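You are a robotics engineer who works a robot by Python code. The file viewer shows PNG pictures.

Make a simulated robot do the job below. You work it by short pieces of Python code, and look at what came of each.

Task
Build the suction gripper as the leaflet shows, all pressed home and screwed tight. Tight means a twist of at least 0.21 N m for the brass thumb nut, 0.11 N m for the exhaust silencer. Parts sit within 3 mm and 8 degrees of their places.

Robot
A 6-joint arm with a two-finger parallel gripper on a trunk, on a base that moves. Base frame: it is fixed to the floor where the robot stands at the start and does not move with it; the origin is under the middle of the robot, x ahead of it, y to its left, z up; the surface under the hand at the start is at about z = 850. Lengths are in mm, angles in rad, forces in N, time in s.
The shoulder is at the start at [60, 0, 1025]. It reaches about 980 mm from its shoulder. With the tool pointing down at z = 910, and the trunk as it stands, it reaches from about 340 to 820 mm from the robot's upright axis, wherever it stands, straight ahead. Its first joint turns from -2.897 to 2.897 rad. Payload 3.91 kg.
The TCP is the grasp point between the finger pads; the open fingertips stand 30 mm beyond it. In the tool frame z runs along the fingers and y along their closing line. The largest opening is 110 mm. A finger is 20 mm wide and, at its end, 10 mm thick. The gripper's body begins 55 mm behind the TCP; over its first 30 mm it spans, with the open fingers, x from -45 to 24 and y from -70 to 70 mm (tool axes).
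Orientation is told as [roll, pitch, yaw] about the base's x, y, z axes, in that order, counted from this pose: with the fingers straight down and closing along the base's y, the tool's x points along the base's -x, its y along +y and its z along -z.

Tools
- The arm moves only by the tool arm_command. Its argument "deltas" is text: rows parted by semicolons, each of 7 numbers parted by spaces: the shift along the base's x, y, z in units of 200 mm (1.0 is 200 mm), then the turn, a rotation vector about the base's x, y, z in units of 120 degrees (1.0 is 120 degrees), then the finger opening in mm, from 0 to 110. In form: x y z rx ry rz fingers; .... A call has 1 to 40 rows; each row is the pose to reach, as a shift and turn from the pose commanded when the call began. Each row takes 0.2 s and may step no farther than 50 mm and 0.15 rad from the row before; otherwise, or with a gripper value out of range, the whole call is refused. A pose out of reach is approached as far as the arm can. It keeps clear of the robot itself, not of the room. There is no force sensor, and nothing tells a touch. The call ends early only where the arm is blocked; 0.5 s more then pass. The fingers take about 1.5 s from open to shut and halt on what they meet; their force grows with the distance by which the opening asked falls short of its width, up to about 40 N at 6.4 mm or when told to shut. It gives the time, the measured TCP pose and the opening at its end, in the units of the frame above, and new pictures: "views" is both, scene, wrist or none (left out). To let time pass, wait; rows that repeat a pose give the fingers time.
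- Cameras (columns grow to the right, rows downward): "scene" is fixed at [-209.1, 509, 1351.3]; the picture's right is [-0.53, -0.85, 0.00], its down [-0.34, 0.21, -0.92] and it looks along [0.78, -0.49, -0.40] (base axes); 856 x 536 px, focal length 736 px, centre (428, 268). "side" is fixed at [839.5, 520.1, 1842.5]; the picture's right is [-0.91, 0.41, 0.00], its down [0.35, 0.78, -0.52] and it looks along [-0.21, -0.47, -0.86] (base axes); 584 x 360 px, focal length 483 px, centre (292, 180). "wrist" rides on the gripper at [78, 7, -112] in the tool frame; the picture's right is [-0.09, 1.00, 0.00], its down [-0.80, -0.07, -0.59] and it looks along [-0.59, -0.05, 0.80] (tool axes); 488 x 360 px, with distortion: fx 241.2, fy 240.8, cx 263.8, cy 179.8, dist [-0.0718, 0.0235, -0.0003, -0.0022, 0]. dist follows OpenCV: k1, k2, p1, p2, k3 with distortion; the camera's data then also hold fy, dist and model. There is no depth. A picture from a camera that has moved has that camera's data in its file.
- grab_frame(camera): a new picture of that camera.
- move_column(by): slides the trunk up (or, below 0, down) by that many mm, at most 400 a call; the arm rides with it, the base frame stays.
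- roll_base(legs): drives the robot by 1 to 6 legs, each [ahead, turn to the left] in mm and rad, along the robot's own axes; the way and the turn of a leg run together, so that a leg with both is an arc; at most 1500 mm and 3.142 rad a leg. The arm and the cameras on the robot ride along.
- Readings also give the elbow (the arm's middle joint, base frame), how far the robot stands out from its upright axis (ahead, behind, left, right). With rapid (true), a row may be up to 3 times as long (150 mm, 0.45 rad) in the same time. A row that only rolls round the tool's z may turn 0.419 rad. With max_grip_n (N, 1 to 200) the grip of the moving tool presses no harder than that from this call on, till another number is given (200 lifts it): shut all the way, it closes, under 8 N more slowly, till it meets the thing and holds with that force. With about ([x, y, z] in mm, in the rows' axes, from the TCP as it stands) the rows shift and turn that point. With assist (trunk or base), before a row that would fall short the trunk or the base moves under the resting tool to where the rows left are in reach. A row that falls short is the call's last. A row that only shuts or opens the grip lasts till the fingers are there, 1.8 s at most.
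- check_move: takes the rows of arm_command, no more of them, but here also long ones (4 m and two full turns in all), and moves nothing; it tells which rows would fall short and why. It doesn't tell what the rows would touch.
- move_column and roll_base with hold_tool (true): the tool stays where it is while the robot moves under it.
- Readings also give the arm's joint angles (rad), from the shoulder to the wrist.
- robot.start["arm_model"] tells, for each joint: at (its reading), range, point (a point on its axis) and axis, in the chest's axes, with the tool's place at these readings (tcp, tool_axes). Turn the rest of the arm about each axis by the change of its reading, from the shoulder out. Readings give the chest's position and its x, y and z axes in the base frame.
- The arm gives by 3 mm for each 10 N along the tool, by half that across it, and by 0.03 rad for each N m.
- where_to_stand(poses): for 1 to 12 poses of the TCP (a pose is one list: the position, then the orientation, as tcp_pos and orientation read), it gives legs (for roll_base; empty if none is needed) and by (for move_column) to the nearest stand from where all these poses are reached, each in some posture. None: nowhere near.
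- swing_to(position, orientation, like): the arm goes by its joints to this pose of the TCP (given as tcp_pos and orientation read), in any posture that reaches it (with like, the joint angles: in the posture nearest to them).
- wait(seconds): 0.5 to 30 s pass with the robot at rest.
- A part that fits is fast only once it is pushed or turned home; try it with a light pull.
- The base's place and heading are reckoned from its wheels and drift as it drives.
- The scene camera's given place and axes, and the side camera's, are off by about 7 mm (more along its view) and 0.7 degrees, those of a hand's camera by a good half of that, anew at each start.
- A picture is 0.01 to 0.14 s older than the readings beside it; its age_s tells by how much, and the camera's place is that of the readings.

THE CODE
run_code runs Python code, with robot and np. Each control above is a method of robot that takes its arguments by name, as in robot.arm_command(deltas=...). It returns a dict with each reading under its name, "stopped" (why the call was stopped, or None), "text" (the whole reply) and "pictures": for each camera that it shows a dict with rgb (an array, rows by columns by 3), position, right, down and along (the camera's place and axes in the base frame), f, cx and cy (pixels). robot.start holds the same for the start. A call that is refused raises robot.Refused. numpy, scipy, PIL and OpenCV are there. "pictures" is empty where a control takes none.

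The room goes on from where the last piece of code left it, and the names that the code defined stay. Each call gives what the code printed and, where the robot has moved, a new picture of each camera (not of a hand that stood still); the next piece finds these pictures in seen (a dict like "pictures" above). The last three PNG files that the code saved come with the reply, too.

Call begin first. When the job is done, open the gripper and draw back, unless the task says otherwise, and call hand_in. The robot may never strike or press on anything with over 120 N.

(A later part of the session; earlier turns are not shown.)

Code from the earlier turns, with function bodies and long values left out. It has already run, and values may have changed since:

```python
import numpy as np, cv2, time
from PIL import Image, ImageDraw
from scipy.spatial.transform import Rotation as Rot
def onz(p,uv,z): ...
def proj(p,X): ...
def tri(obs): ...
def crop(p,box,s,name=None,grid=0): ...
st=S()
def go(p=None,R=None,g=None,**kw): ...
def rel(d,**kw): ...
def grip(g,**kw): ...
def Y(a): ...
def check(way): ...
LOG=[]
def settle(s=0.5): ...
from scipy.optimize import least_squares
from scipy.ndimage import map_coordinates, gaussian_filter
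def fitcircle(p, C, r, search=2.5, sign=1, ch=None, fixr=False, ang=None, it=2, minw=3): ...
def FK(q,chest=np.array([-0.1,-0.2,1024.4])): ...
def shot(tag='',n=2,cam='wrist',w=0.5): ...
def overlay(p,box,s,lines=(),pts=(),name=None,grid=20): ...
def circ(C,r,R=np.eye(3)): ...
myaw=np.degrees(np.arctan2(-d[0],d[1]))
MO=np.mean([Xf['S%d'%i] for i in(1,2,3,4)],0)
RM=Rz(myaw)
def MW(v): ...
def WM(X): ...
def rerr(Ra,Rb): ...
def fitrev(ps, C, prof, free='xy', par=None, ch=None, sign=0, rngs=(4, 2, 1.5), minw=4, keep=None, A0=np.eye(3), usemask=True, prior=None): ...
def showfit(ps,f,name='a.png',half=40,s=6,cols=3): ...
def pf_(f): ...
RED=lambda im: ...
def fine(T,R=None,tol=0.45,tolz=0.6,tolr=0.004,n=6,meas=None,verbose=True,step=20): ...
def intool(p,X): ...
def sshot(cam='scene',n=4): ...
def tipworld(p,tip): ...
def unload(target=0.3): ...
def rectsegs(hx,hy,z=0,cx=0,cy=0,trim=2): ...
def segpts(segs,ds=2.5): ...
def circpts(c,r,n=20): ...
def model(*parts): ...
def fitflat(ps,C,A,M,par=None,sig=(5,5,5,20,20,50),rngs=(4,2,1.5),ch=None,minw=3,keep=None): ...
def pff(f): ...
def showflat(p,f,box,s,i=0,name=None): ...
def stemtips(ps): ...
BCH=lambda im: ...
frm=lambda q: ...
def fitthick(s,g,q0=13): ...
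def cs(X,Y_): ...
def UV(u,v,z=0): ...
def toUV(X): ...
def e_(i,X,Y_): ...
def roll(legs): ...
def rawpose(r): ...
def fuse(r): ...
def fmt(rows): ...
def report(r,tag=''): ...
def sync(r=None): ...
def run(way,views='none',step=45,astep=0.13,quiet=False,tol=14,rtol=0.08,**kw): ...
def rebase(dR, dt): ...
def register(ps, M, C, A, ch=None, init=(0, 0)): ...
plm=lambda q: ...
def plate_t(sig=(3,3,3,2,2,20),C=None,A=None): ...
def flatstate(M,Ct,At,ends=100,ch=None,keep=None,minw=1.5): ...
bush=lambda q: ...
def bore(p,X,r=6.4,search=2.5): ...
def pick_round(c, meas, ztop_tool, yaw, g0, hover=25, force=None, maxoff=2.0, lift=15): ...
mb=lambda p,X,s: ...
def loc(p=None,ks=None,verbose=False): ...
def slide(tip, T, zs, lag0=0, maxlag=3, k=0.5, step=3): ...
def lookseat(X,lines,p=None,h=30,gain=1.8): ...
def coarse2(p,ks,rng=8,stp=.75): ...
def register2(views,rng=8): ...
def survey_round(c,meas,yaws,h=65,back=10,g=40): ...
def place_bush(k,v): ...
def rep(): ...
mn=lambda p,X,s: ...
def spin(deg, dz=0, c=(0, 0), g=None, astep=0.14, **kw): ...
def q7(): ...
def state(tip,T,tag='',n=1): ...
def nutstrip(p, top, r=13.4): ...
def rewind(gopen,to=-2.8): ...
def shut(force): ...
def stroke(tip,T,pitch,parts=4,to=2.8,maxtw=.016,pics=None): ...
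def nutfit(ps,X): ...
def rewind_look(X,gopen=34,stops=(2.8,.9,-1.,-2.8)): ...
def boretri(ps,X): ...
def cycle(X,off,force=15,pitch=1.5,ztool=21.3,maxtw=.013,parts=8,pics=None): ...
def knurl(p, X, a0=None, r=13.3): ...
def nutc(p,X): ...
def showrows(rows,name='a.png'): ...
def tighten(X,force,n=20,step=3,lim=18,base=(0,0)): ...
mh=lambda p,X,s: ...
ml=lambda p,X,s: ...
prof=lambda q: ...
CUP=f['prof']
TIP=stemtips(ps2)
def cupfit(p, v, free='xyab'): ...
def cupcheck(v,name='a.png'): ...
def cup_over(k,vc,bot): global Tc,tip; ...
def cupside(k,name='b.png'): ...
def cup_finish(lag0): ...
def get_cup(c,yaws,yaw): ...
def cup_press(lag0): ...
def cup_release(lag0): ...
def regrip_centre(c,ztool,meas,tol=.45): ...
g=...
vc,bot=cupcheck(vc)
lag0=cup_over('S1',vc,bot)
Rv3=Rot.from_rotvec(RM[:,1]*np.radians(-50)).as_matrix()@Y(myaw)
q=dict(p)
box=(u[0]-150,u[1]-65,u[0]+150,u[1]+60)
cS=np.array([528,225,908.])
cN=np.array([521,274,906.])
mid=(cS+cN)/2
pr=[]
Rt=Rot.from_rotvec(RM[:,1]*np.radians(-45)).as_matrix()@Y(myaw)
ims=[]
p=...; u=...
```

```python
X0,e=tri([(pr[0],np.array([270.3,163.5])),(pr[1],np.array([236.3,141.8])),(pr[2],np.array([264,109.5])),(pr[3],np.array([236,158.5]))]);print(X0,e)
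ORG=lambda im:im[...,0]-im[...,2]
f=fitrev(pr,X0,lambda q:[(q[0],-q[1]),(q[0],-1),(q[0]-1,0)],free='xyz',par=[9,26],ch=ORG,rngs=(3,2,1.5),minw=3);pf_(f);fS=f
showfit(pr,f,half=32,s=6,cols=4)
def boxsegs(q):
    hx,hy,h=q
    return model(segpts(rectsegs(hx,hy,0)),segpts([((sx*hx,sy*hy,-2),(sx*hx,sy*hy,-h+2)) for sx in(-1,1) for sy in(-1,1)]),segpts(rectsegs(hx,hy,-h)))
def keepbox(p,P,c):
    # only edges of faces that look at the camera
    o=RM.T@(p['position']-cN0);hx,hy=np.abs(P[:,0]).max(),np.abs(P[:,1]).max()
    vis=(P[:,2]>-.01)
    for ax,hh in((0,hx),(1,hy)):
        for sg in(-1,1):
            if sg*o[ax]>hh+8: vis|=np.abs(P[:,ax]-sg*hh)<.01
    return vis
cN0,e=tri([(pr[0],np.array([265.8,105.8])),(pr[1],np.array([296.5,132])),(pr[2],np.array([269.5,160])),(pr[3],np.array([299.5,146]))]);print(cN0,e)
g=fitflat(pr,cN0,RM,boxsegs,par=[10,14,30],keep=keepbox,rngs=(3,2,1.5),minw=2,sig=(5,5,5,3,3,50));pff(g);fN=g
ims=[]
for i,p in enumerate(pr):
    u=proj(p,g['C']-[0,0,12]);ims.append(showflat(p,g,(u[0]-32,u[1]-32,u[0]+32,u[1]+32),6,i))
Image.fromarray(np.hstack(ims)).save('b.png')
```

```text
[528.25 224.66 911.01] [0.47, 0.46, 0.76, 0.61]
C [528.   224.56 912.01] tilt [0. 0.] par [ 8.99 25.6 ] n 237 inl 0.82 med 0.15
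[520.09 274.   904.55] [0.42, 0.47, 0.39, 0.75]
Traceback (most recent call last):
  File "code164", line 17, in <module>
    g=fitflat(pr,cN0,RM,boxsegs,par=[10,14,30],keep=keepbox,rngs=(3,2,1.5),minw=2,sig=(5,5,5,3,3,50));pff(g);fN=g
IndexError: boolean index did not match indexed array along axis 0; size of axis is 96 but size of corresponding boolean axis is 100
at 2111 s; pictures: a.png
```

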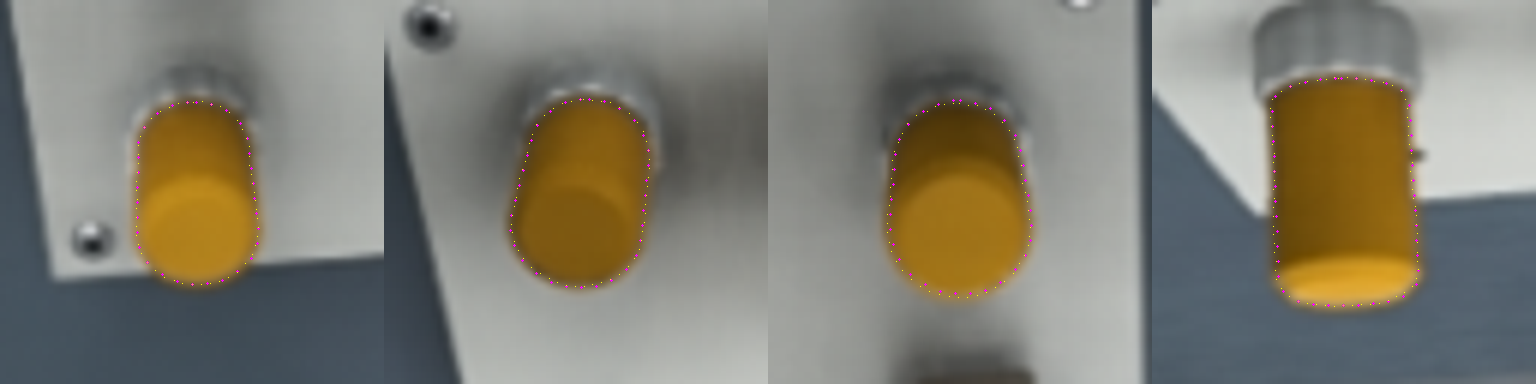

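```python
def lin(a,b,n): 
    a,b=np.array(a,float),np.array(b,float);return [a+(b-a)*t for t in np.linspace(0,1,n)],[(b-a)/np.linalg.norm(b-a)]*n
def boxsegs(q):
    hx,hy,h=q;segs=rectsegs(hx,hy,0)+[((sx*hx,sy*hy,-2),(sx*hx,sy*hy,-h+2)) for sx in(-1,1) for sy in(-1,1)]+rectsegs(hx,hy,-h)
    return model(*[lin(a,b,9) for a,b in segs])
g=fitflat(pr,cN0,RM,boxsegs,par=[10,14,28],keep=keepbox,rngs=(3,2,1.5),minw=2,sig=(5,5,5,3,3,50));pff(g);fN=g
ims=[]
for i,p in enumerate(pr):
    u=proj(p,g['C']-[0,0,12]);ims.append(showflat(p,g,(u[0]-32,u[1]-32,u[0]+32,u[1]+32),6,i))
Image.fromarray(np.hstack(ims)).save('b.png')
src='''
def cylpts(c,r,z0,z1):
    th=np.linspace(0,2*np.pi,24,endpoint=False)
    return np.array([[c[0]+r*np.cos(a),c[1]+r*np.sin(a),z] for a in th for z in np.linspace(z0,z1,max(2,int((z1-z0)/4)))])
OBS={'cups':np.vstack([cylpts((0,y),13.6,82,100) for y in(54,18,-18,-54)]+[cylpts((0,y),8,31,82) for y in(54,18,-18,-54)]+[cylpts((0,y),10.7,22,31.5) for y in(54,18,-18,-54)]),
 'nuts':np.vstack([cylpts((10,y),13.7,22,36.5) for y in(100,-100)]),
 'block':np.array([[-19.5,y,z] for y in np.arange(-117,118,2) for z in np.arange(-16,23,2.5)]+[[x,y,22.5] for x in np.arange(-19,40,4) for y in np.arange(-117,118,4)]),
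 'deck':np.array([[x,y,-16] for x in np.arange(-76,-18,2) for y in np.arange(-69,70,2)]),
 'table':np.array([[x,y,-55] for x in np.arange(-200,0,6) for y in np.arange(-250,250,6)])}
def boxd(P,lo,hi): return np.linalg.norm(np.maximum(np.maximum(lo-P,P-hi),0),axis=1).min()
def clear(t,R,g):
    B={'tip':[([-10,g/2,0],[10,g/2+10,30]),([-10,-g/2-10,0],[10,-g/2,30])],'finger':[([-11,g/2,-55],[11,g/2+22,0]),([-11,-g/2-22,-55],[11,-g/2,0])],
       'body':[([-45,-70,-85],[24,70,-55])],'upper':[([-55,-70,-170],[55,70,-85]),([-65,-110,-320],[65,110,-170])],'cam':[([55,-25,-160],[120,40,-92])]}
    out={}
    for k,P in OBS.items():
        Q=(MO+P@RM.T-t)@R
        for n,bs in B.items(): out[k+'/'+n]=min(boxd(Q,np.array(lo,float),np.array(hi,float)) for lo,hi in bs)
    return out
def RT(al,ya): return Rot.from_rotvec([0,0,np.radians(ya)]).as_matrix()@Rot.from_rotvec(RM[:,1]*np.radians(-al)).as_matrix()@Y(myaw)
'''
open('h14.py','w').write(src);exec(src)
for al in(15,20,25,30,35):
  for zg in(6,10):
    s=''
    for ya in range(-70,101,10):
        R=RT(al,ya);t=MW([-56,-45,zg])-R@[0,0,20]
        c=clear(t,R,26);s+='%4.0f'%min(c.values())
    print(al,zg,s)
print('     ',''.join('%4d'%a for a in range(-70,101,10)))
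```

```text
C [520.38 274.08 905.59] rpy deg [-0.01 -0.02  9.97] par [ 9.36 13.4  29.17] n 250 inl 0.76 med 0.27
15 6    0   0   0   0   0   0   7  10  10  10   7   1   0   0   0   0   0   0
15 10    0   0   0   0   0   0   7  14  14  12   6   0   0   0   0   0   0   0
20 6    0   0   0   0   0   4   9   9   9   9   9   7   0   0   0   0   0   0
20 10    0   0   0   0   0   4  13  13  13  13  13   7   0   0   0   0   0   0
25 6    0   0   0   1   2   9   9   9   9   9   9   9   7   0   0   0   0   0
25 10    0   0   0   1   2  10  13  13  13  13  13  12   7   0   0   0   0   0
30 6    0   0   0   1   7   8   8   8   8   8   8   8   8   5   0   0   0   0
30 10    0   0   0   1   7  12  12  12  12  12  12  11  10   6   0   0   0   0
35 6    0   0   0   3   8   8   8   8   8   8   8   8   8   8   3   0   0   0
35 10    0   0   0   4  12  12  12  12  12  12  12  11  10  10   4   0   0   0
       -70 -60 -50 -40 -30 -20 -10   0  10  20  30  40  50  60  70  80  90 100
at 2111 s; pictures: b.png
```

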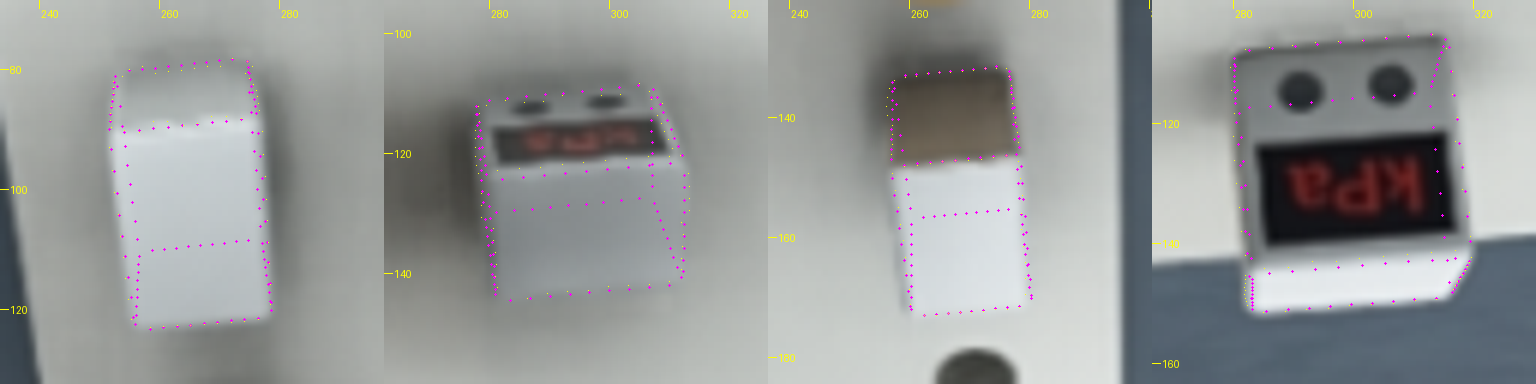

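```python
go(mid+RM@[-50,0,90],Rt,110,quiet=True,step=20);go(mid+RM@[-60,0,130],RT(35,0),30,quiet=True)
way=[(MW([-120,-45,160]),RT(35,0),30)]
for ya in(0,30,65,30,0,-28):
    R=RT(35,ya);way.append((MW([-56,-45,11])-R@[0,0,20],R,30))
r=check(way)
print(robot.start['arm_model'])
for ya in (65,30,0,-28):
    R=RT(35,ya);c=clear(MW([-56,-45,11.5])-R@[0,0,20],R,28);print(ya,{k:round(float(x)) for k,x in c.items() if x<30})
```

```text
would fall short: row 2, 3, 4, 5, 6, 7 (row 2: joint 3 at its end (1 is at the shoulder); short by 80.0 mm and 0.0 rad; another posture of the arm reaches the last pose; with assist the robot looks for a place from which the rows are in reach)
{'at': [-0.2049, -0.09582, 0.0, 1.83556, 0.0, 1.40185, 0.2049], 'range': [[-2.86234, 2.86234], [-1.46608, 2.05949], [0.0, 0.0], [0.03491, 2.56563], [-2.86234, 2.86234], [-2.00713, 2.00713], [-3.00197, 3.00197]], 'point': [[60.0, 0.0, -159.8], [60.0, 0.0, 0.2], [48.7, -2.4, 119.6], [59.3, -0.2, 401.9], [179.8, 24.9, 419.3], [422.7, 75.4, 377.0], [422.7, 75.4, 307.0]], 'axis': [[0.0, 0.0, -1.0], [-0.2035, 0.9791, 0.0], [0.0, 0.0, 0.0], [-0.2035, 0.9791, 0.0], [0.9651, 0.2006, -0.1682], [-0.2035, 0.9791, 0.0], [0.0, 0.0, -1.0]], 'slides': [False, False, False, False, False, False, False], 'tcp': [422.7, 75.4, 172.0], 'tool_axes': [[-1.0, -0.0001, 0.0], [-0.0001, 1.0, 0.0], [0.0, 0.0, -1.0]]}
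65 {'cups/tip': 21, 'cups/finger': 15, 'cups/body': 8, 'block/tip': 9, 'block/finger': 11, 'deck/tip': 14}
30 {'cups/tip': 25, 'block/tip': 12, 'block/finger': 24, 'deck/tip': 14}
0 {'block/tip': 23, 'deck/tip': 14}
-28 {'cups/tip': 27, 'cups/body': 15, 'block/tip': 13, 'block/finger': 25, 'deck/tip': 14}
at 2113 s; pictures: scene, wrist, side
```

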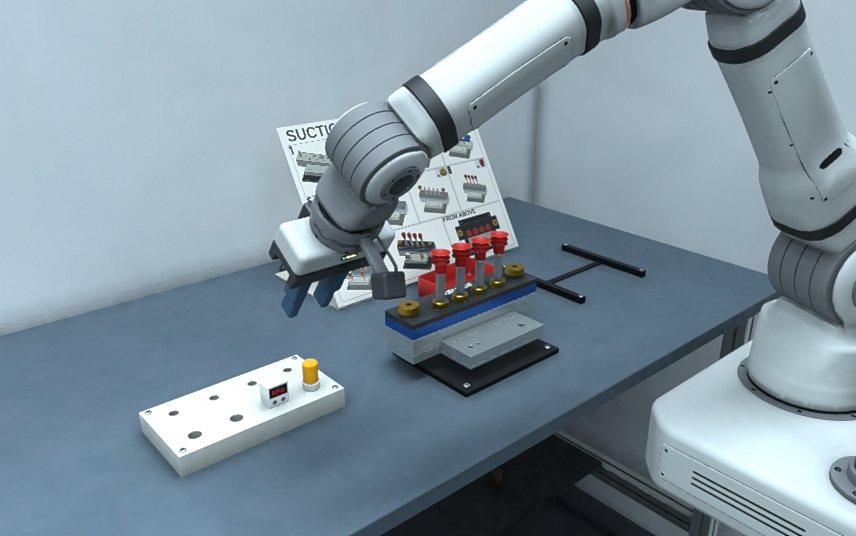

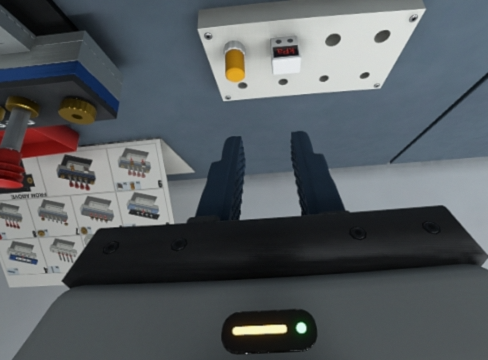

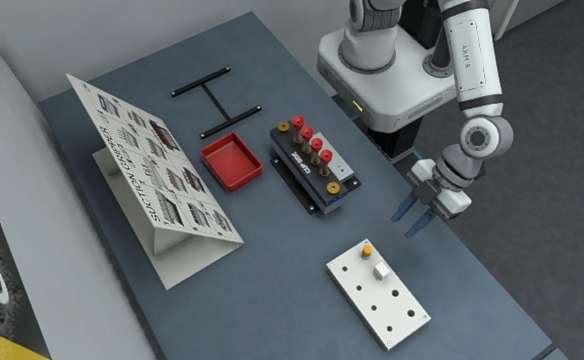

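```python
s=sshot('side',n=3);print('cabinet',[toUV(onz(s,np.array(u,float),0)) for u in((497,41),(536,0),(488,28))])
crop(s,(330,0,584,220),4,'a.png',grid=20)
rd=st.last;Cx=np.array(rd['chest axes'],float).T;cp=np.array(rd['chest position'],float)
def ik(t,R,back,q0,dz=0):
    tb=st.W.T@(t-st.w);Rb=st.W.T@R;c=cp-Cx[:,0]*back+[0,0,dz];tc=Cx.T@(tb-c);Rc=Cx.T@Rb
    def f(x):
        q=np.insert(x,2,0);a,B=FK(q,np.zeros(3));return np.r_[a-tc,300*Rot.from_matrix(B@Rc.T).as_rotvec()]
    o=least_squares(f,np.delete(q0,2));return np.insert(o.x,2,0),np.abs(o.fun).max()
for back in(130,180,230):
    print('back',back);q=np.array([-.5,.2,0,2.1,0,.4,.5])
    for ya in(0,-28,0,20,40,62):
        R=RT(35,ya);q,e=ik(MW([-56,-45,11.5])-R@[0,0,20],R,back,q);print('  EX',ya,q.round(2),round(e,1))
    for nm,X in(('sil',np.array([528,224.6,904])),('sen',np.array([520.4,274,895])),('P',MW([-56,45,5]))):
        R=RT(35,0);q,e=ik(X-R@[0,0,20],R,back,np.array([-.7,.5,0,1.7,.5,.6,.2]));print('  ',nm,q.round(2),round(e,1))
```

```text
cabinet [array([-1117.29,  -678.06,     0.  ]), array([-1551.37,  -795.21,     0.  ]), array([-1150.14,  -778.41,     0.  ])]
back 130
  EX 0 [-0.58  0.26  0.    2.33 -1.5   0.32  1.98] 0.0
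  EX -28 [-0.68  0.35  0.    2.18 -1.07  0.64  2.06] 0.0
  EX 0 [-0.58  0.26  0.    2.33 -1.5   0.32  1.98] 0.0
  EX 20 [-0.46  0.23  0.    2.37 -2.4   0.09  2.5 ] 0.0
  EX 40 [-0.33  0.24  0.    2.35 -4.56  0.21  4.25] 0.0
  EX 62 [-0.23  0.29  0.    2.27 -5.01  0.47  4.28] 0.0
   sil [-0.91  0.77  0.    1.45 -0.81  0.67  1.49] 0.0
   sen [-0.95  0.88  0.    1.27 -0.75  0.76  1.45] 0.0
   P [-0.76  0.37  0.    2.16 -1.27  0.42  1.9 ] 0.0
back 180
  EX 0 [-0.51  0.34  0.    2.2  -1.38  0.29  1.8 ] 0.0
  EX -28 [-0.61  0.42  0.    2.06 -1.04  0.63  1.95] 0.0
  EX 0 [-0.51  0.34  0.    2.2  -1.38  0.29  1.8 ] 0.0
  EX 20 [-0.4   0.31  0.    2.24 -2.14  0.04  2.19] 0.0
  EX 40 [-0.29  0.33  0.    2.21 -1.7  -0.23  1.36] 0.0
  EX 62 [-0.2   0.38  0.    2.12 -1.99 -0.51  1.25] 0.0
   sil [-0.85  0.85  0.    1.31 -0.74  0.69  1.35] 0.0
   sen [-0.89  0.96  0.    1.11 -0.68  0.78  1.32] 0.0
   P [-0.68  0.44  0.    2.05 -1.18  0.4   1.74] 0.0
back 230
  EX 0 [-0.46  0.42  0.    2.06 -1.2   0.27  1.56] 0.0
  EX -28 [-0.55  0.49  0.    1.92 -0.99  0.63  1.83] 0.0
  EX 0 [-0.46  0.42  0.    2.06 -1.2   0.27  1.56] 0.0
  EX 20 [-0.36  0.4   0.    2.09 -0.11  0.04  0.12] 0.0
  EX 40 [-0.26  0.41  0.    2.06  1.2   0.26 -1.56] 0.0
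  EX 62 [-0.18  0.47  0.    1.97  1.04  0.55 -1.78] 0.0
   sil [-0.79  0.94  0.    1.12 -0.66  0.73  1.21] 0.0
   sen [-0.84  1.07  0.    0.89 -0.61  0.84  1.17] 0.0
   P [-0.62  0.51  0.    1.91 -1.06  0.39  1.56] 0.0
at 2113 s; pictures: a.png
```

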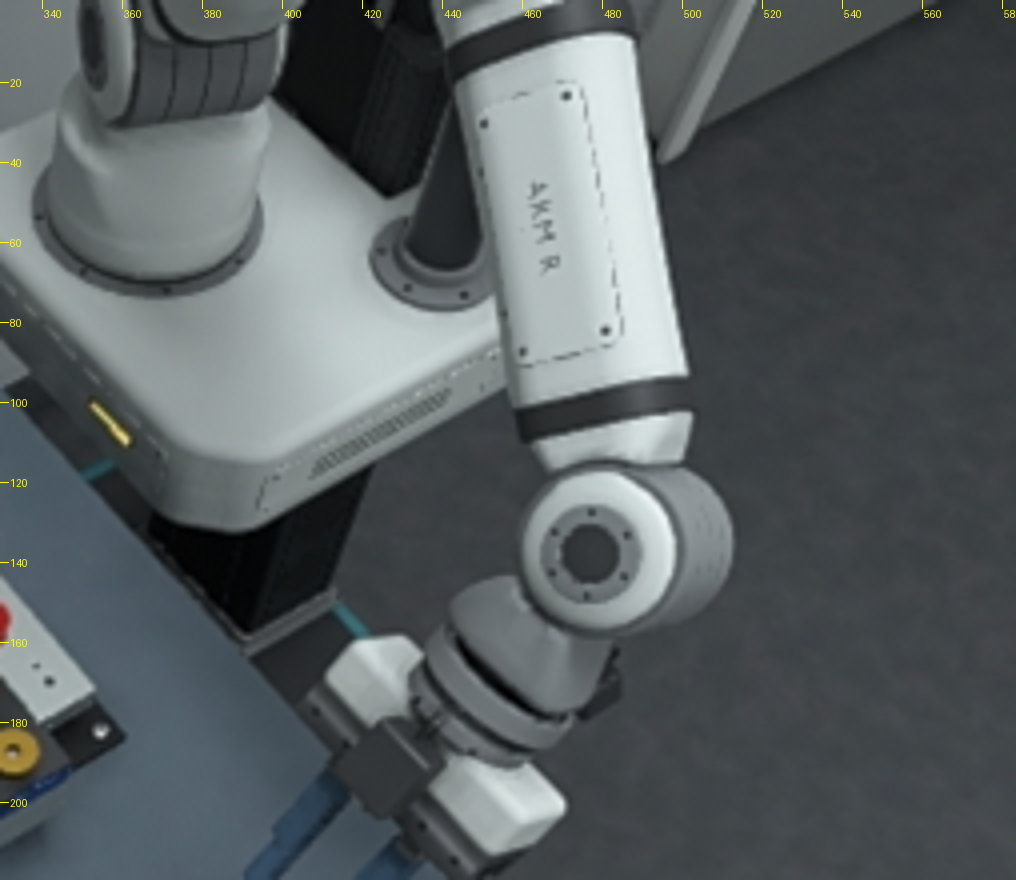

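```python
for back,dz in((180,-150),(180,-250),(220,-250),(160,-320)):
    print('back',back,dz);q=np.array([-.5,.2,0,1.9,-.5,.6,1.])
    for ya in(-28,0,20,40,62):
        R=RT(35,ya);q,e=ik(MW([-56,-45,11.5])-R@[0,0,20],R,back,q,dz);print('  EX',ya,q.round(2),round(e,1))
    for nm,X,al in(('sil',np.array([528,224.6,904]),35),('sil+',np.array([528,224.6,1050]),35),('sen',np.array([520.4,274,895]),25),('P',MW([-56,45,5]),25),('view',MW([-40,0,200]),0)):
        R=RT(al,0);q,e=ik(X-R@[0,0,20],R,back,np.array([-.7,.5,0,1.3,-.5,.8,1.2]),dz);print('  ',nm,q.round(2),round(e,1))
```

```text
back 180 -150
  EX -28 [-0.61  0.2   0.    1.9  -0.72  0.88  1.52] 0.0
  EX 0 [-0.51  0.09  0.    2.03 -0.57  0.54  0.93] 0.0
  EX 20 [-0.4   0.06  0.    2.07 -0.08  0.4   0.11] 0.0
  EX 40 [-0.29  0.08  0.    2.04  0.5   0.5  -0.79] 0.0
  EX 62 [-0.2   0.15  0.    1.96  0.71  0.75 -1.35] 0.0
   sil [-0.85  0.71  0.    1.14 -0.56  0.94  1.1 ] 0.0
   sil+ [-0.85  0.72  0.    0.73 -0.46  1.29  0.88] 0.0
   sen [-0.86  0.93  0.    0.7  -0.34  1.23  0.92] 0.0
   P [-0.64  0.26  0.    1.77 -0.36  0.78  0.85] 0.0
   view [-0.45  0.44  0.    0.91  0.    1.79  0.45] 0.0
back 180 -250
  EX -28 [-0.61  0.12  0.    1.71 -0.61  1.09  1.33] 0.0
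  EX 0 [-0.51  0.01  0.    1.84 -0.41  0.78  0.72] 0.0
  EX 20 [-0.4  -0.02  0.    1.87 -0.05  0.68  0.08] 0.0
  EX 40 [-0.29  0.    0.    1.85  0.34  0.74 -0.6 ] 0.0
  EX 62 [-0.2   0.08  0.    1.77  0.57  0.96 -1.14] 0.0
   sil [-0.85  0.69  0.    0.9  -0.49  1.16  0.95] 0.0
   sil+ [-0.85  0.86  0.    0.2  -0.45  1.6   0.71] 10.9
   sen [-0.86  1.05  0.    0.2  -0.32  1.58  0.8 ] 5.2
   P [-0.64  0.2   0.    1.58 -0.3   1.03  0.75] 0.0
   view [-0.45  0.68  0.    0.2   0.    2.24  0.45] 10.7
back 220 -250
  EX -28 [-0.56  0.21  0.    1.6  -0.6   1.08  1.27] 0.0
  EX 0 [-0.47  0.1   0.    1.74 -0.37  0.78  0.66] 0.0
  EX 20 [-0.37  0.08  0.    1.77 -0.01  0.69  0.02] 0.0
  EX 40 [-0.27  0.1   0.    1.74  0.35  0.77 -0.62] 0.0
  EX 62 [-0.18  0.17  0.    1.65  0.57  0.99 -1.14] 0.0
   sil [-0.8   0.81  0.    0.69 -0.45  1.22  0.86] 0.0
   sil+ [-0.8   0.88  0.    0.2  -0.43  1.53  0.69] 19.7
   sen [-0.82  1.06  0.    0.2  -0.31  1.52  0.76] 16.2
   P [-0.59  0.28  0.    1.46 -0.28  1.04  0.69] 0.0
   view [-0.43  0.71  0.    0.2   0.    2.17  0.42] 24.5
back 160 -320
  EX -28 [-0.64  0.07  0.    1.58 -0.58  1.25  1.24] 0.0
  EX 0 [-0.54 -0.04  0.    1.71 -0.36  0.96  0.66] 0.0
  EX 20 [-0.42 -0.08  0.    1.75 -0.05  0.86  0.1 ] 0.0
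  EX 40 [-0.31 -0.06  0.    1.73  0.28  0.92 -0.5 ] 0.0
  EX 62 [-0.21  0.01  0.    1.65  0.51  1.11 -1.02] 0.0
   sil [-0.87  0.69  0.    0.72 -0.47  1.34  0.88] 0.0
   sil+ [-0.87  0.78  0.    0.2  -0.46  1.63  0.7 ] 25.5
   sen [-0.88  0.96  0.    0.2  -0.33  1.64  0.79] 14.3
   P [-0.66  0.16  0.    1.44 -0.28  1.2   0.72] 0.0
   view [-0.47  0.6   0.    0.2   0.    2.27  0.47] 36.6
at 2113 s; pictures: none, as the robot has not moved
```

```python
go(MW([-70,120,190]),Y(myaw),110,quiet=True)
r=roll([[-160,0]]);settle();sync()
r=robot.move_column(by=-180,hold_tool=True);st.last=r;print(r['text']);settle();sync()
RV2=[([-60,0,160],0),([-70,45,150],0),([-70,-45,150],0),([-55,-20,170],60),([-55,20,170],-60)]
check([(MW(vv),Y(myaw+ya),110) for vv,ya in RV2])
for vv,ya in RV2: print(min(clear(MW(vv),Y(myaw+ya),110).values()))
```

```text
t: 2118.6
tcp_pos: [451.7, 79.6, 1101.2]
orientation: [0.002, -0.003, 0.144]
grip_width: 109.9
joint angles: [-0.681, 0.469, 0.0, 1.36, 0.0, 1.309, 0.682]
elbow: [198.3, -190.3, 1365.4]
trunk travel left (down, up): [-450.0, 160.0]
robot x, y, heading: [-9.7, -357.3, 0.146]
stands out: [567.0, 260.0, 436.0, 263.0]
chest position: [-4.3, -355.6, 1024.8]
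chest axes: [[0.9897, 0.1435, 0.0], [-0.1435, 0.9897, 0.0], [0.0, 0.0, 1.0]]
t: 2122.4
tcp_pos: [451.5, 81.2, 1102.6]
orientation: [0.002, -0.003, 0.144]
grip_width: 109.9
joint angles: [-0.681, 0.534, 0.0, 0.763, -0.002, 1.841, 0.682]
elbow: [215.4, -169.3, 1172.7]
trunk travel left (down, up): [-270.0, 340.0]
robot x, y, heading: [-9.7, -357.3, 0.146]
stands out: [567.0, 260.0, 436.0, 263.0]
chest position: [-3.4, -356.0, 846.3]
chest axes: [[0.9897, 0.1434, 0.0], [-0.1434, 0.9897, 0.0], [0.0, 0.0, 1.0]]
every row is in reach
47.18008054253395
50.52682455884191
50.52682455884199
39.99999999999987
39.999999999999886
at 2123 s; pictures: scene, wrist, side
```

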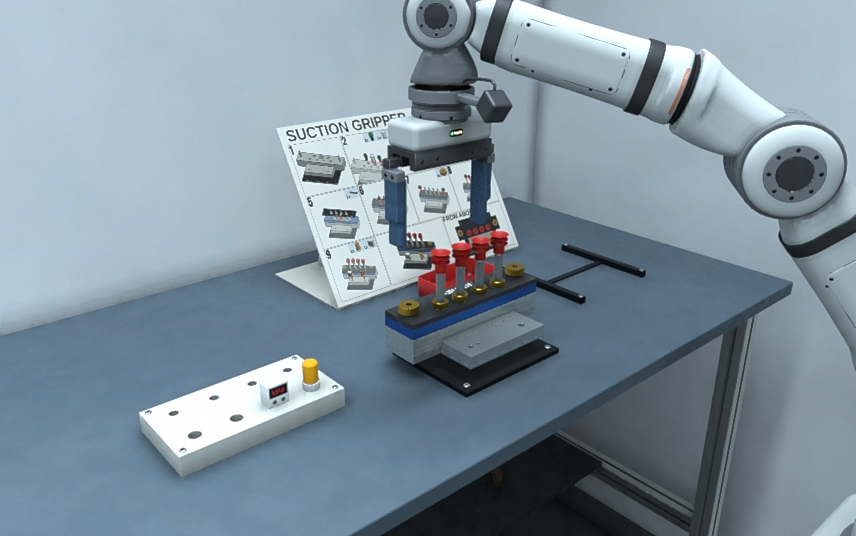

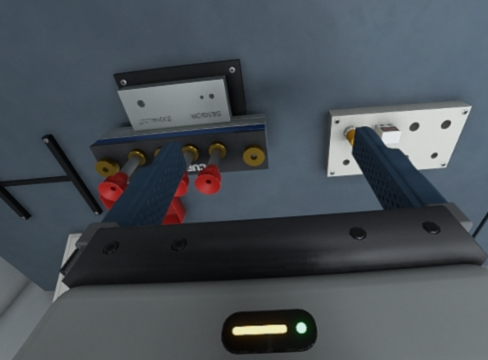

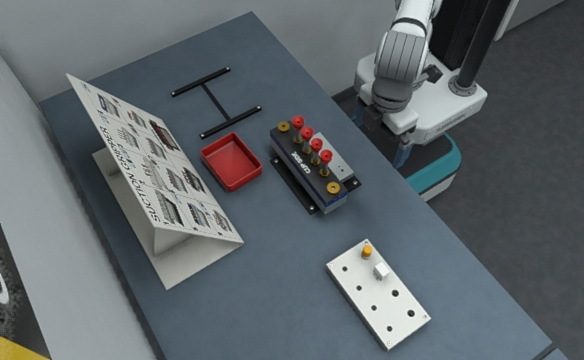

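```python
ps=register2(RV2,rng=10)
go(MW([-90,120,170]),Y(myaw),30,quiet=True)
cS=fS['C'].copy();SP=[(9,-25.6),(9,-1),(8,0)]
AL=35;ZG=8.5   # grip point below the top
def sil_tcp(top,R): return top-[0,0,ZG]-R@[0,0,20]
def silfit(ps,top,free='xyz',**kw): return fitrev(ps,top,SP,free=free,ch=ORG,rngs=(4,2,1.5),minw=3,**kw)
check([(sil_tcp(cS,RT(AL,ya))+[0,0,45],RT(AL,ya),30) for ya in(0,-30,40,0)]+[(sil_tcp(cS,RT(AL,0)),RT(AL,0),30)])
go(sil_tcp(cS,RT(AL,0))+[0,0,110],RT(AL,0),40,quiet=True)
pq=[]
for ya in(-30,40,0):
    R=RT(AL,ya);go(sil_tcp(cS,R)+[0,0,30]-R[:,2]*25,R,40,quiet=True,step=25);pq.append(shot(n=3));print(st.last['joint angles'])
f=silfit(pq,cS);pf_(f);showfit(pq,f,half=40,s=6);cS=f['C']
```

```text
[-1.75 -1.    0.  ] ['EX', 'P1', 'P2', 'B1', 'B2']
[-2.5 -1.   0. ] ['EX', 'P1', 'P2', 'B1', 'B2']
[-1.75 -0.25  0.  ] ['EX', 'P1', 'P2', 'B1', 'B2']
[-2.5  -0.25  0.  ] ['EX', 'P1', 'P2', 'B1', 'B2']
[-2.5 -1.   0. ] ['EX', 'P1', 'P2', 'B1']
offset [-2.4  -0.55  0.77  0.04] rms 0.16730328484145293
every row is in reach
[-0.927, 0.897, 0.0, 0.579, -0.604, 1.578, 1.419]
[-0.737, 0.489, 0.0, 1.299, -0.028, 0.742, 0.047]
[-0.883, 0.616, 0.0, 1.091, -0.524, 1.077, 1.052]
C [527.9  224.88 912.18] tilt [0. 0.] par [] n 222 inl 0.73 med 0.17
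at 2145 s; pictures: scene, wrist, side, a.png
```

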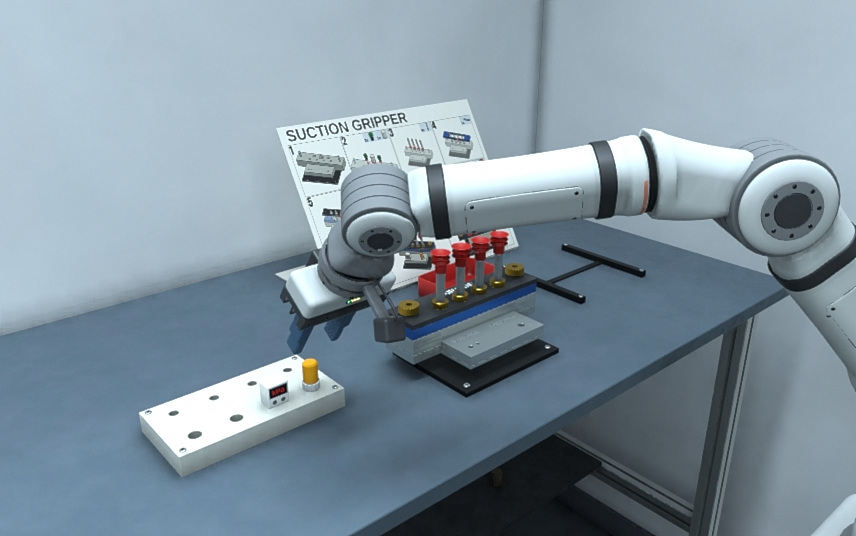

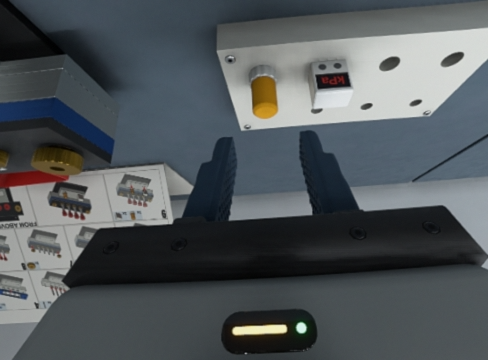

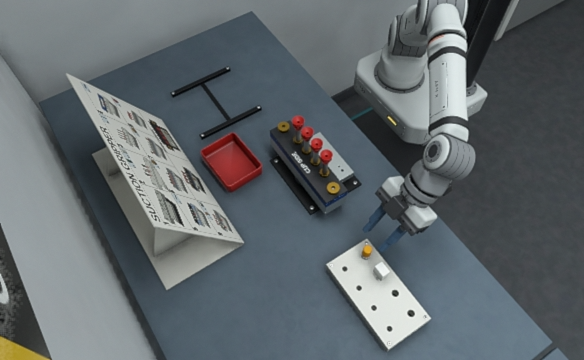

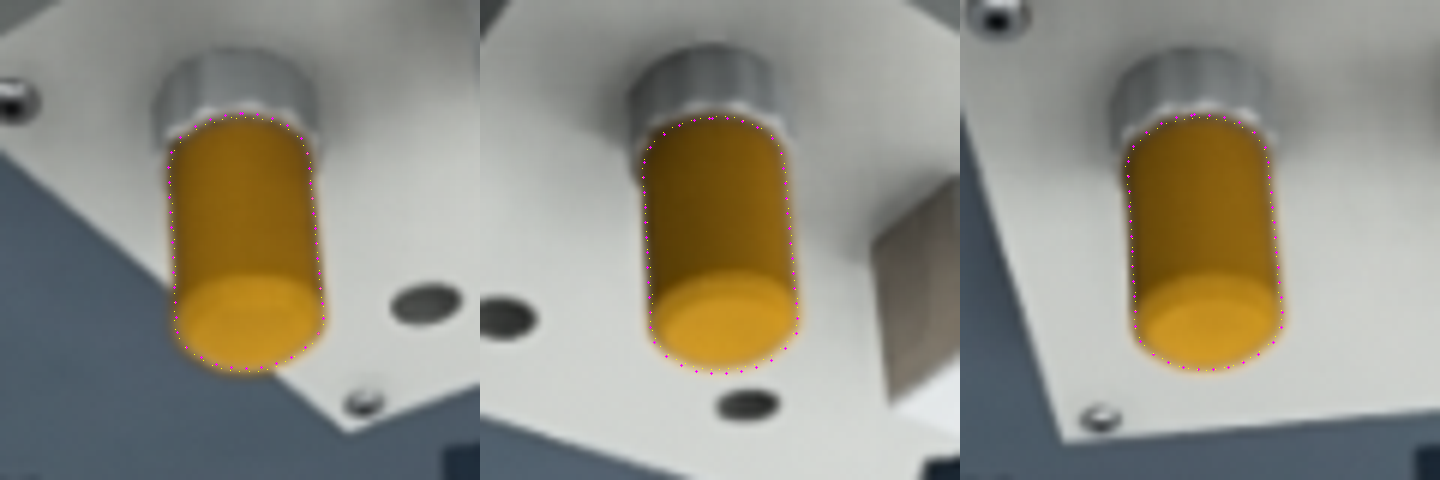

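```python
R=RT(AL,0)
go(sil_tcp(cS,R)+[0,0,30],R,30,quiet=True,step=12)
fine(sil_tcp(cS,R)+[0,0,22],R,tol=1,tolz=1,tolr=.004,n=4,step=8)
fine(sil_tcp(cS,R),R,tol=.5,tolz=.6,tolr=.004,n=6,step=6)
p=shot(n=4);f=silfit([p],cS,free='yz' if False else 'xy');pf_(f);print(RM.T@(f['C']-cS),intool(p,f['C']-[0,0,ZG]))
showfit([p],f,half=50,s=8)
s=sshot(n=8);u=proj(s,cS);crop(s,(u[0]-50,u[1]-40,u[0]+50,u[1]+50),9,'b.png')
```

```text
fine 4 at [516.36 223.8  941.4 ] err [-0.2   0.68 -0.67] rot [ 4.6  0.7 -2.6]
fine 6 at [515.84 222.89 919.9 ] err [-0.72 -0.24 -0.16] rot [ 3.2  3.2 -2.8]
C [527.13 225.06 912.18] tilt [0. 0.] par [] n 90 inl 0.86 med 0.19
[-0.73  0.3   0.  ] [-0.16  0.38 19.88]
at 2159 s; pictures: scene, wrist, side, a.png, b.png
```

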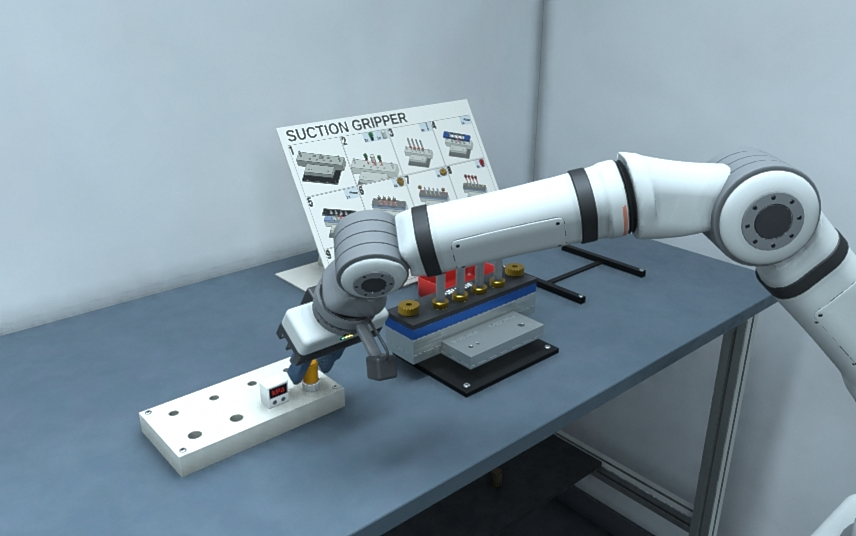

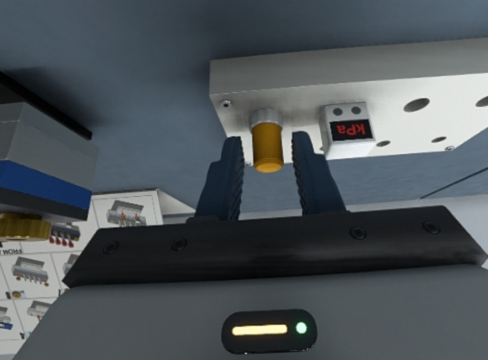

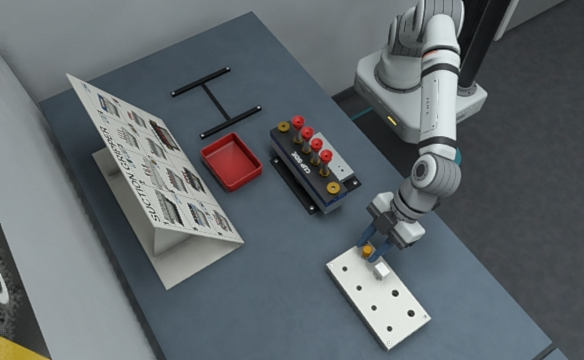

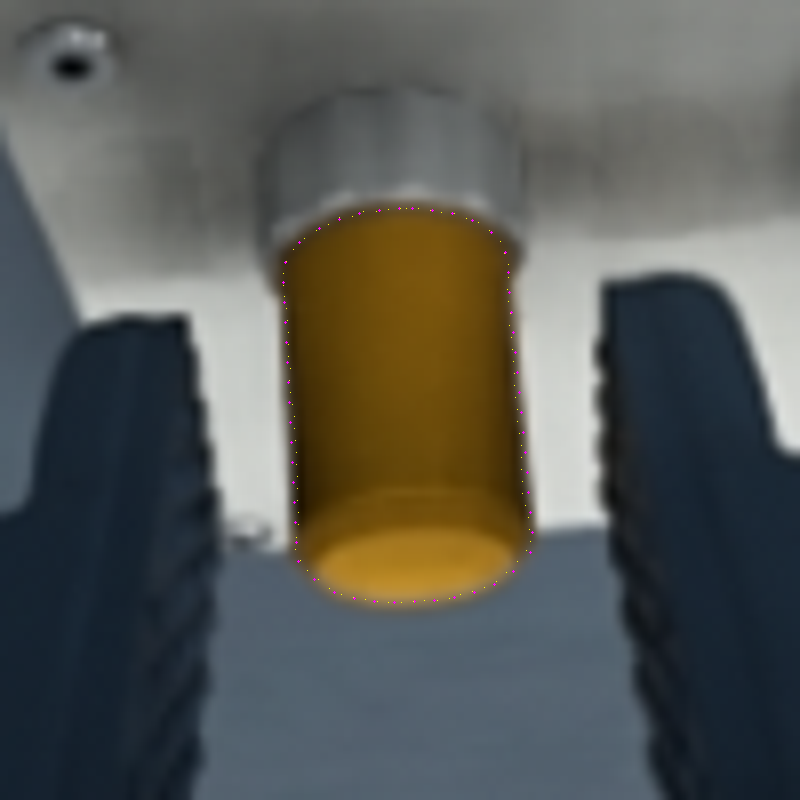

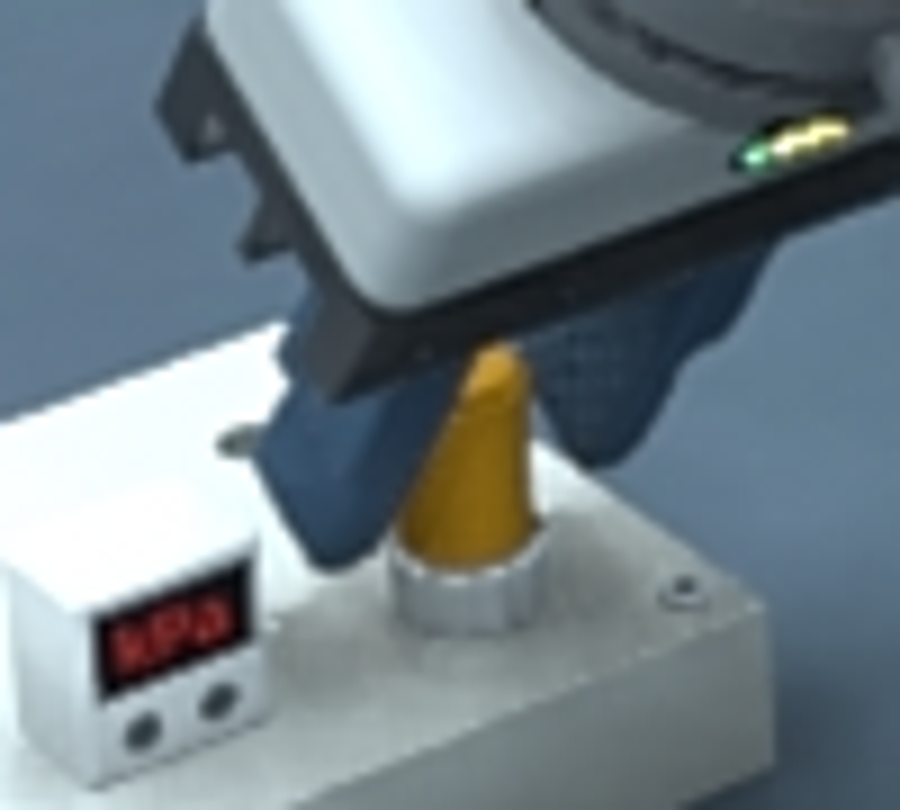

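```python
cS=f['C'];shut(20);p=shot(n=3);f=silfit([p],cS,free='xy');print(RM.T@(f['C']-cS),p['g']);pg=p;fg=f
for dz in(3,5,8,14):
    rel([0,0,dz],step=2.5,quiet=True);p=shot(n=1);print(RM.T@(p['t']-st.p),(rerr(p['R'],st.R)*1000).round(0))
p=shot(n=5);top=tipworld(p,intool(pg,fg['C']))
f=silfit([p],top,free='xyab',prior=np.array([.05,.05,.05,.05]));pf_(f);print(RM.T@(f['C']-top))
overlay(p,(225,80,310,185),8,[circ(top-[0,0,z],r) for r,z in((10.3,25.6),(10.3,35.5),(5,35.5),(5,44))],grid=0).save('a.png')
s=sshot(n=10);u=proj(s,top-[0,0,25]);crop(s,(u[0]-30,u[1]-30,u[0]+30,u[1]+35),13,'b.png')
```

```text
[ 1.79 -1.45  0.  ] 17.5
[ 0.24  0.5  -0.55] [ 3.  3. -2.]
[ 1.27 -0.36 -0.99] [ 2.  2. -2.]
[ 0.64 -0.86 -0.56] [ 3.  3. -3.]
[-0.02  0.62 -0.39] [ 3.  3. -3.]
C [527.7  225.88 941.08] tilt [  15.69 -103.81] par [] n 34 inl 0.71 med 0.21
[-1.43  0.16  0.  ]
at 2169 s; pictures: scene, wrist, side, a.png, b.png
```

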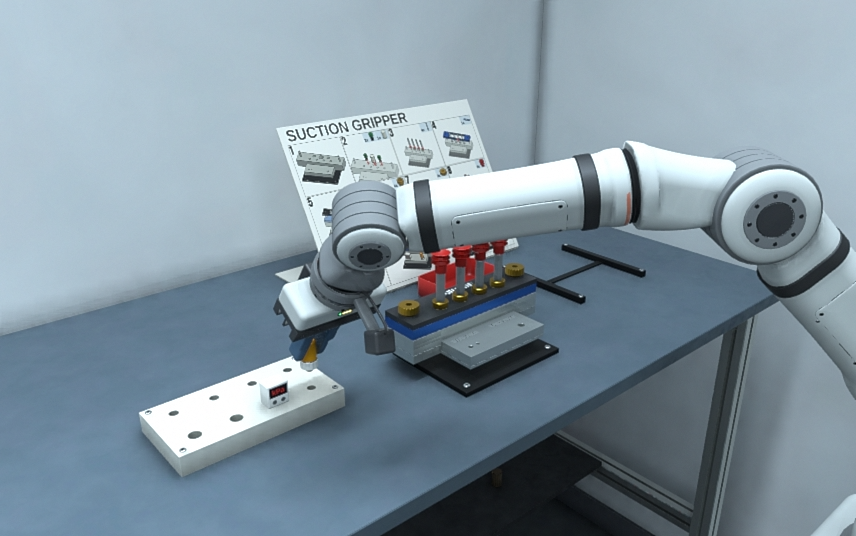

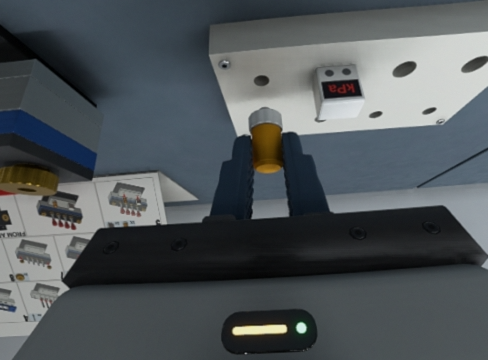

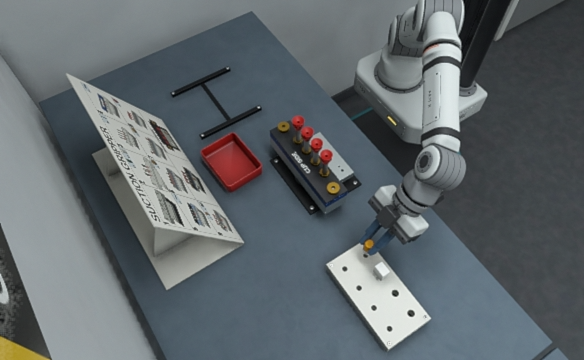

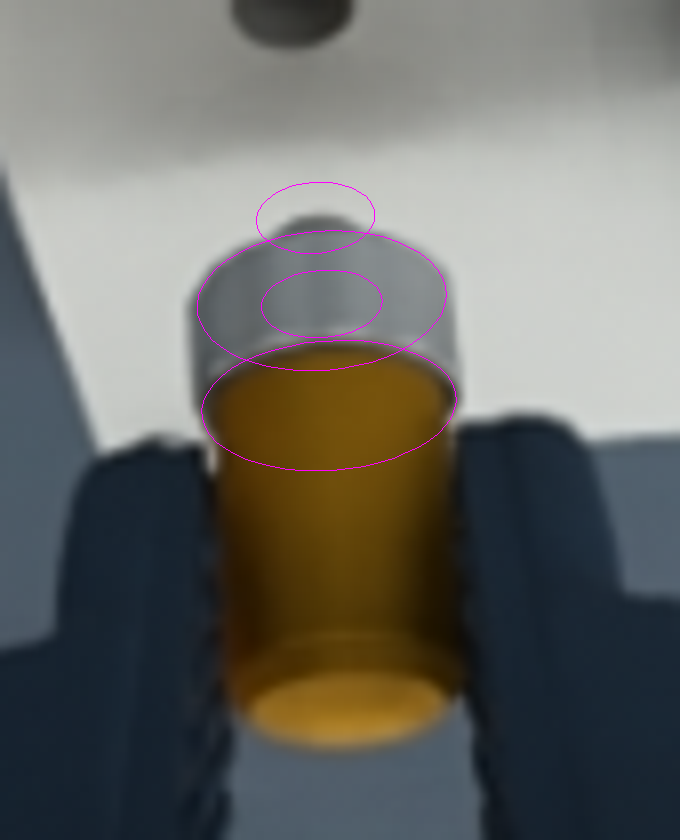

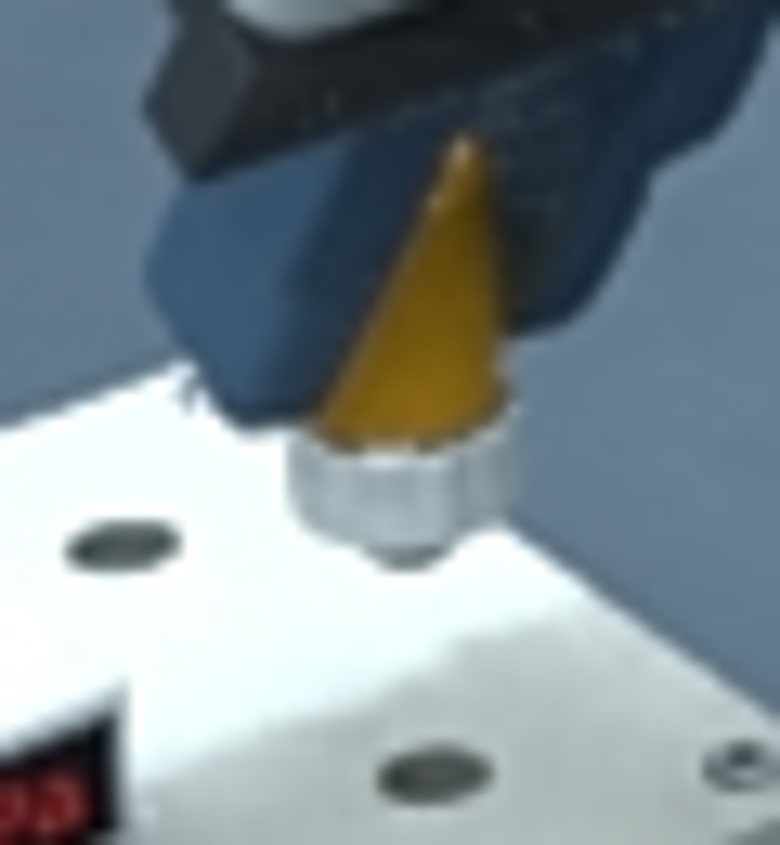

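```python
pf2=lambda q:[(q[0],-q[1]),(q[0],-q[2]),(q[3],-q[2]+.01),(q[3],-q[4]),(q[3]-q[5],0)]
f0=fitrev(pq,cS,pf2,free='xyz',par=[10.5,35.5,25.6,9,2.5,1.3],rngs=(2,1.5,1.2),minw=2);pf_(f0)
SPF=f0['prof'];hS=f0['par'][1]
for pp,nm in ((LOG[pg['id']-3] if False else pg,'gripped'),):
    pass
pre=[q for q in LOG[pg['id']-8:pg['id']] if 'read' in q][-1]
fa=fitrev([pre],f0['C'],SPF,free='xyab',rngs=(2,1.5,1.2),minw=2,prior=np.array([.05,.05,.05,.05]));pf_(fa);print('pre',intool(pre,fa['C']),pre['R'].T@fa['A'][:,2])
fb=fitrev([pg],f0['C'],SPF,free='xyab',rngs=(3,1.5,1.2),minw=2,prior=np.array([.05,.05,.05,.05]));pf_(fb);print('grip',intool(pg,fb['C']),pg['R'].T@fb['A'][:,2])
top=tipworld(p,intool(pg,fb['C']))
fc=fitrev([p],top,lambda q:[(q[0]-.6,-hS-q[1]),(q[0],-hS-q[1]+.6),(q[0],-hS-.01)]+SPF,free='xyab',par=[4.8,5.5],rngs=(2,1.5,1.2),minw=2,prior=np.array([.05,.05,.05,.05,1,.05]));pf_(fc);print('lift',intool(p,fc['C']),p['R'].T@fc['A'][:,2])
Image.fromarray(np.hstack([showfit([q_],f_,name=None,half=45,s=6) for q_,f_ in((pre,fa),(pg,fb),(p,fc))])).save('a.png')
print(pre['t']-pg['t'])
```

```text
C [528.1  224.8  912.82] tilt [0. 0.] par [10.93 35.56 32.21  9.34  2.2   2.13] n 270 inl 0.78 med 0.16
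C [526.7  224.87 912.82] tilt [ 4.07 11.34] par [] n 111 inl 0.83 med 0.12
pre [-5.01  0.29 12.11] [-0.58 -0.   -0.81]
C [529.88 224.   912.82] tilt [-1.54 20.46] par [] n 54 inl 0.76 med 0.14
grip [-6.88  0.15 13.88] [-0.59  0.   -0.81]
C [530.22 225.99 941.72] tilt [-3.21 36.4 ] par [4.83 6.19] n 57 inl 0.75 med 0.11
lift [-7.12  0.04 14.05] [-0.6  0.  -0.8]
[-0.64  1.1  -0.37]
at 2169 s; pictures: a.png
```

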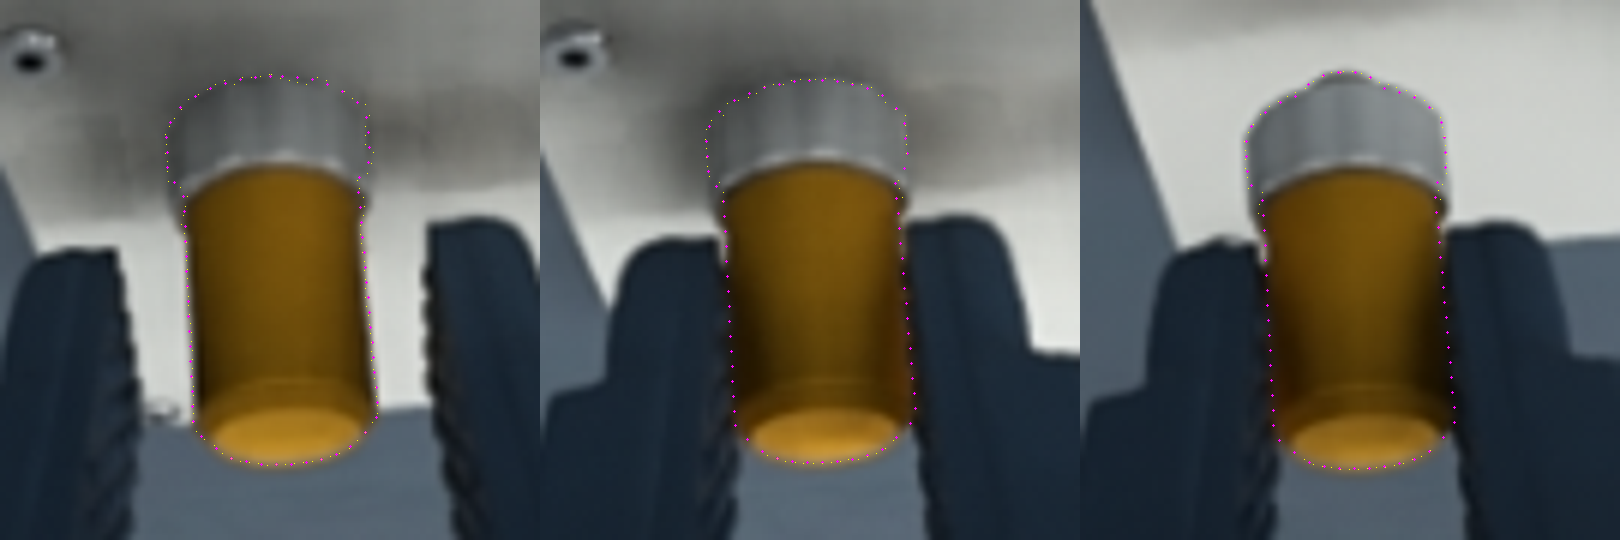

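```python
def shift(a,b,box):
    x0,y0,x1,y1=box;A=a['rgb'].astype(np.float32).mean(2);B=b['rgb'].astype(np.float32).mean(2)
    yy,xx=np.mgrid[y0:y1,x0:x1];A=gaussian_filter(A,.8);B=gaussian_filter(B,.8)
    f=lambda x:(map_coordinates(B,[yy+x[1],xx+x[0]],order=3)*x[2]+x[3]-A[yy,xx]).ravel()
    return least_squares(f,[0.01,0.01,1,0],diff_step=None,x_scale=[1,1,.1,10]).x[:2]
for nm,box in(('screw',(216,94,236,112)),('sensor',(332,102,372,138)),('hole',(400,92,432,116)),('collar bottom',(256,103,276,113)),('collar top',(258,116,276,127)),('top',(261,163,277,176))):
    print(nm,shift(pre,pg,box),shift(pg,p,box) if nm.startswith(('collar top','top')) else '')
for X in (f0['C']-[0,0,35.5],): print(proj(pre,X),proj(pg,X))
fh=fitcircle(p,[528,224.8,877],5.2,search=2,it=3);print(fh['C'],fh['r'],fh['inl'])
```

```text
screw [0.56 0.24] 
sensor [0.7  0.39] 
hole [0.62 0.42] 
collar bottom [ 0.04 -0.16] 
collar top [0.04 0.08] [ 0.01 -0.2 ]
top [0.15 0.9 ] [0.   0.06]
[264.49 118.63] [266.27 117.55]
[526.57 224.89 877.  ] 5.328271589328199 1.0
at 2169 s; pictures: none, as the robot has not moved
```

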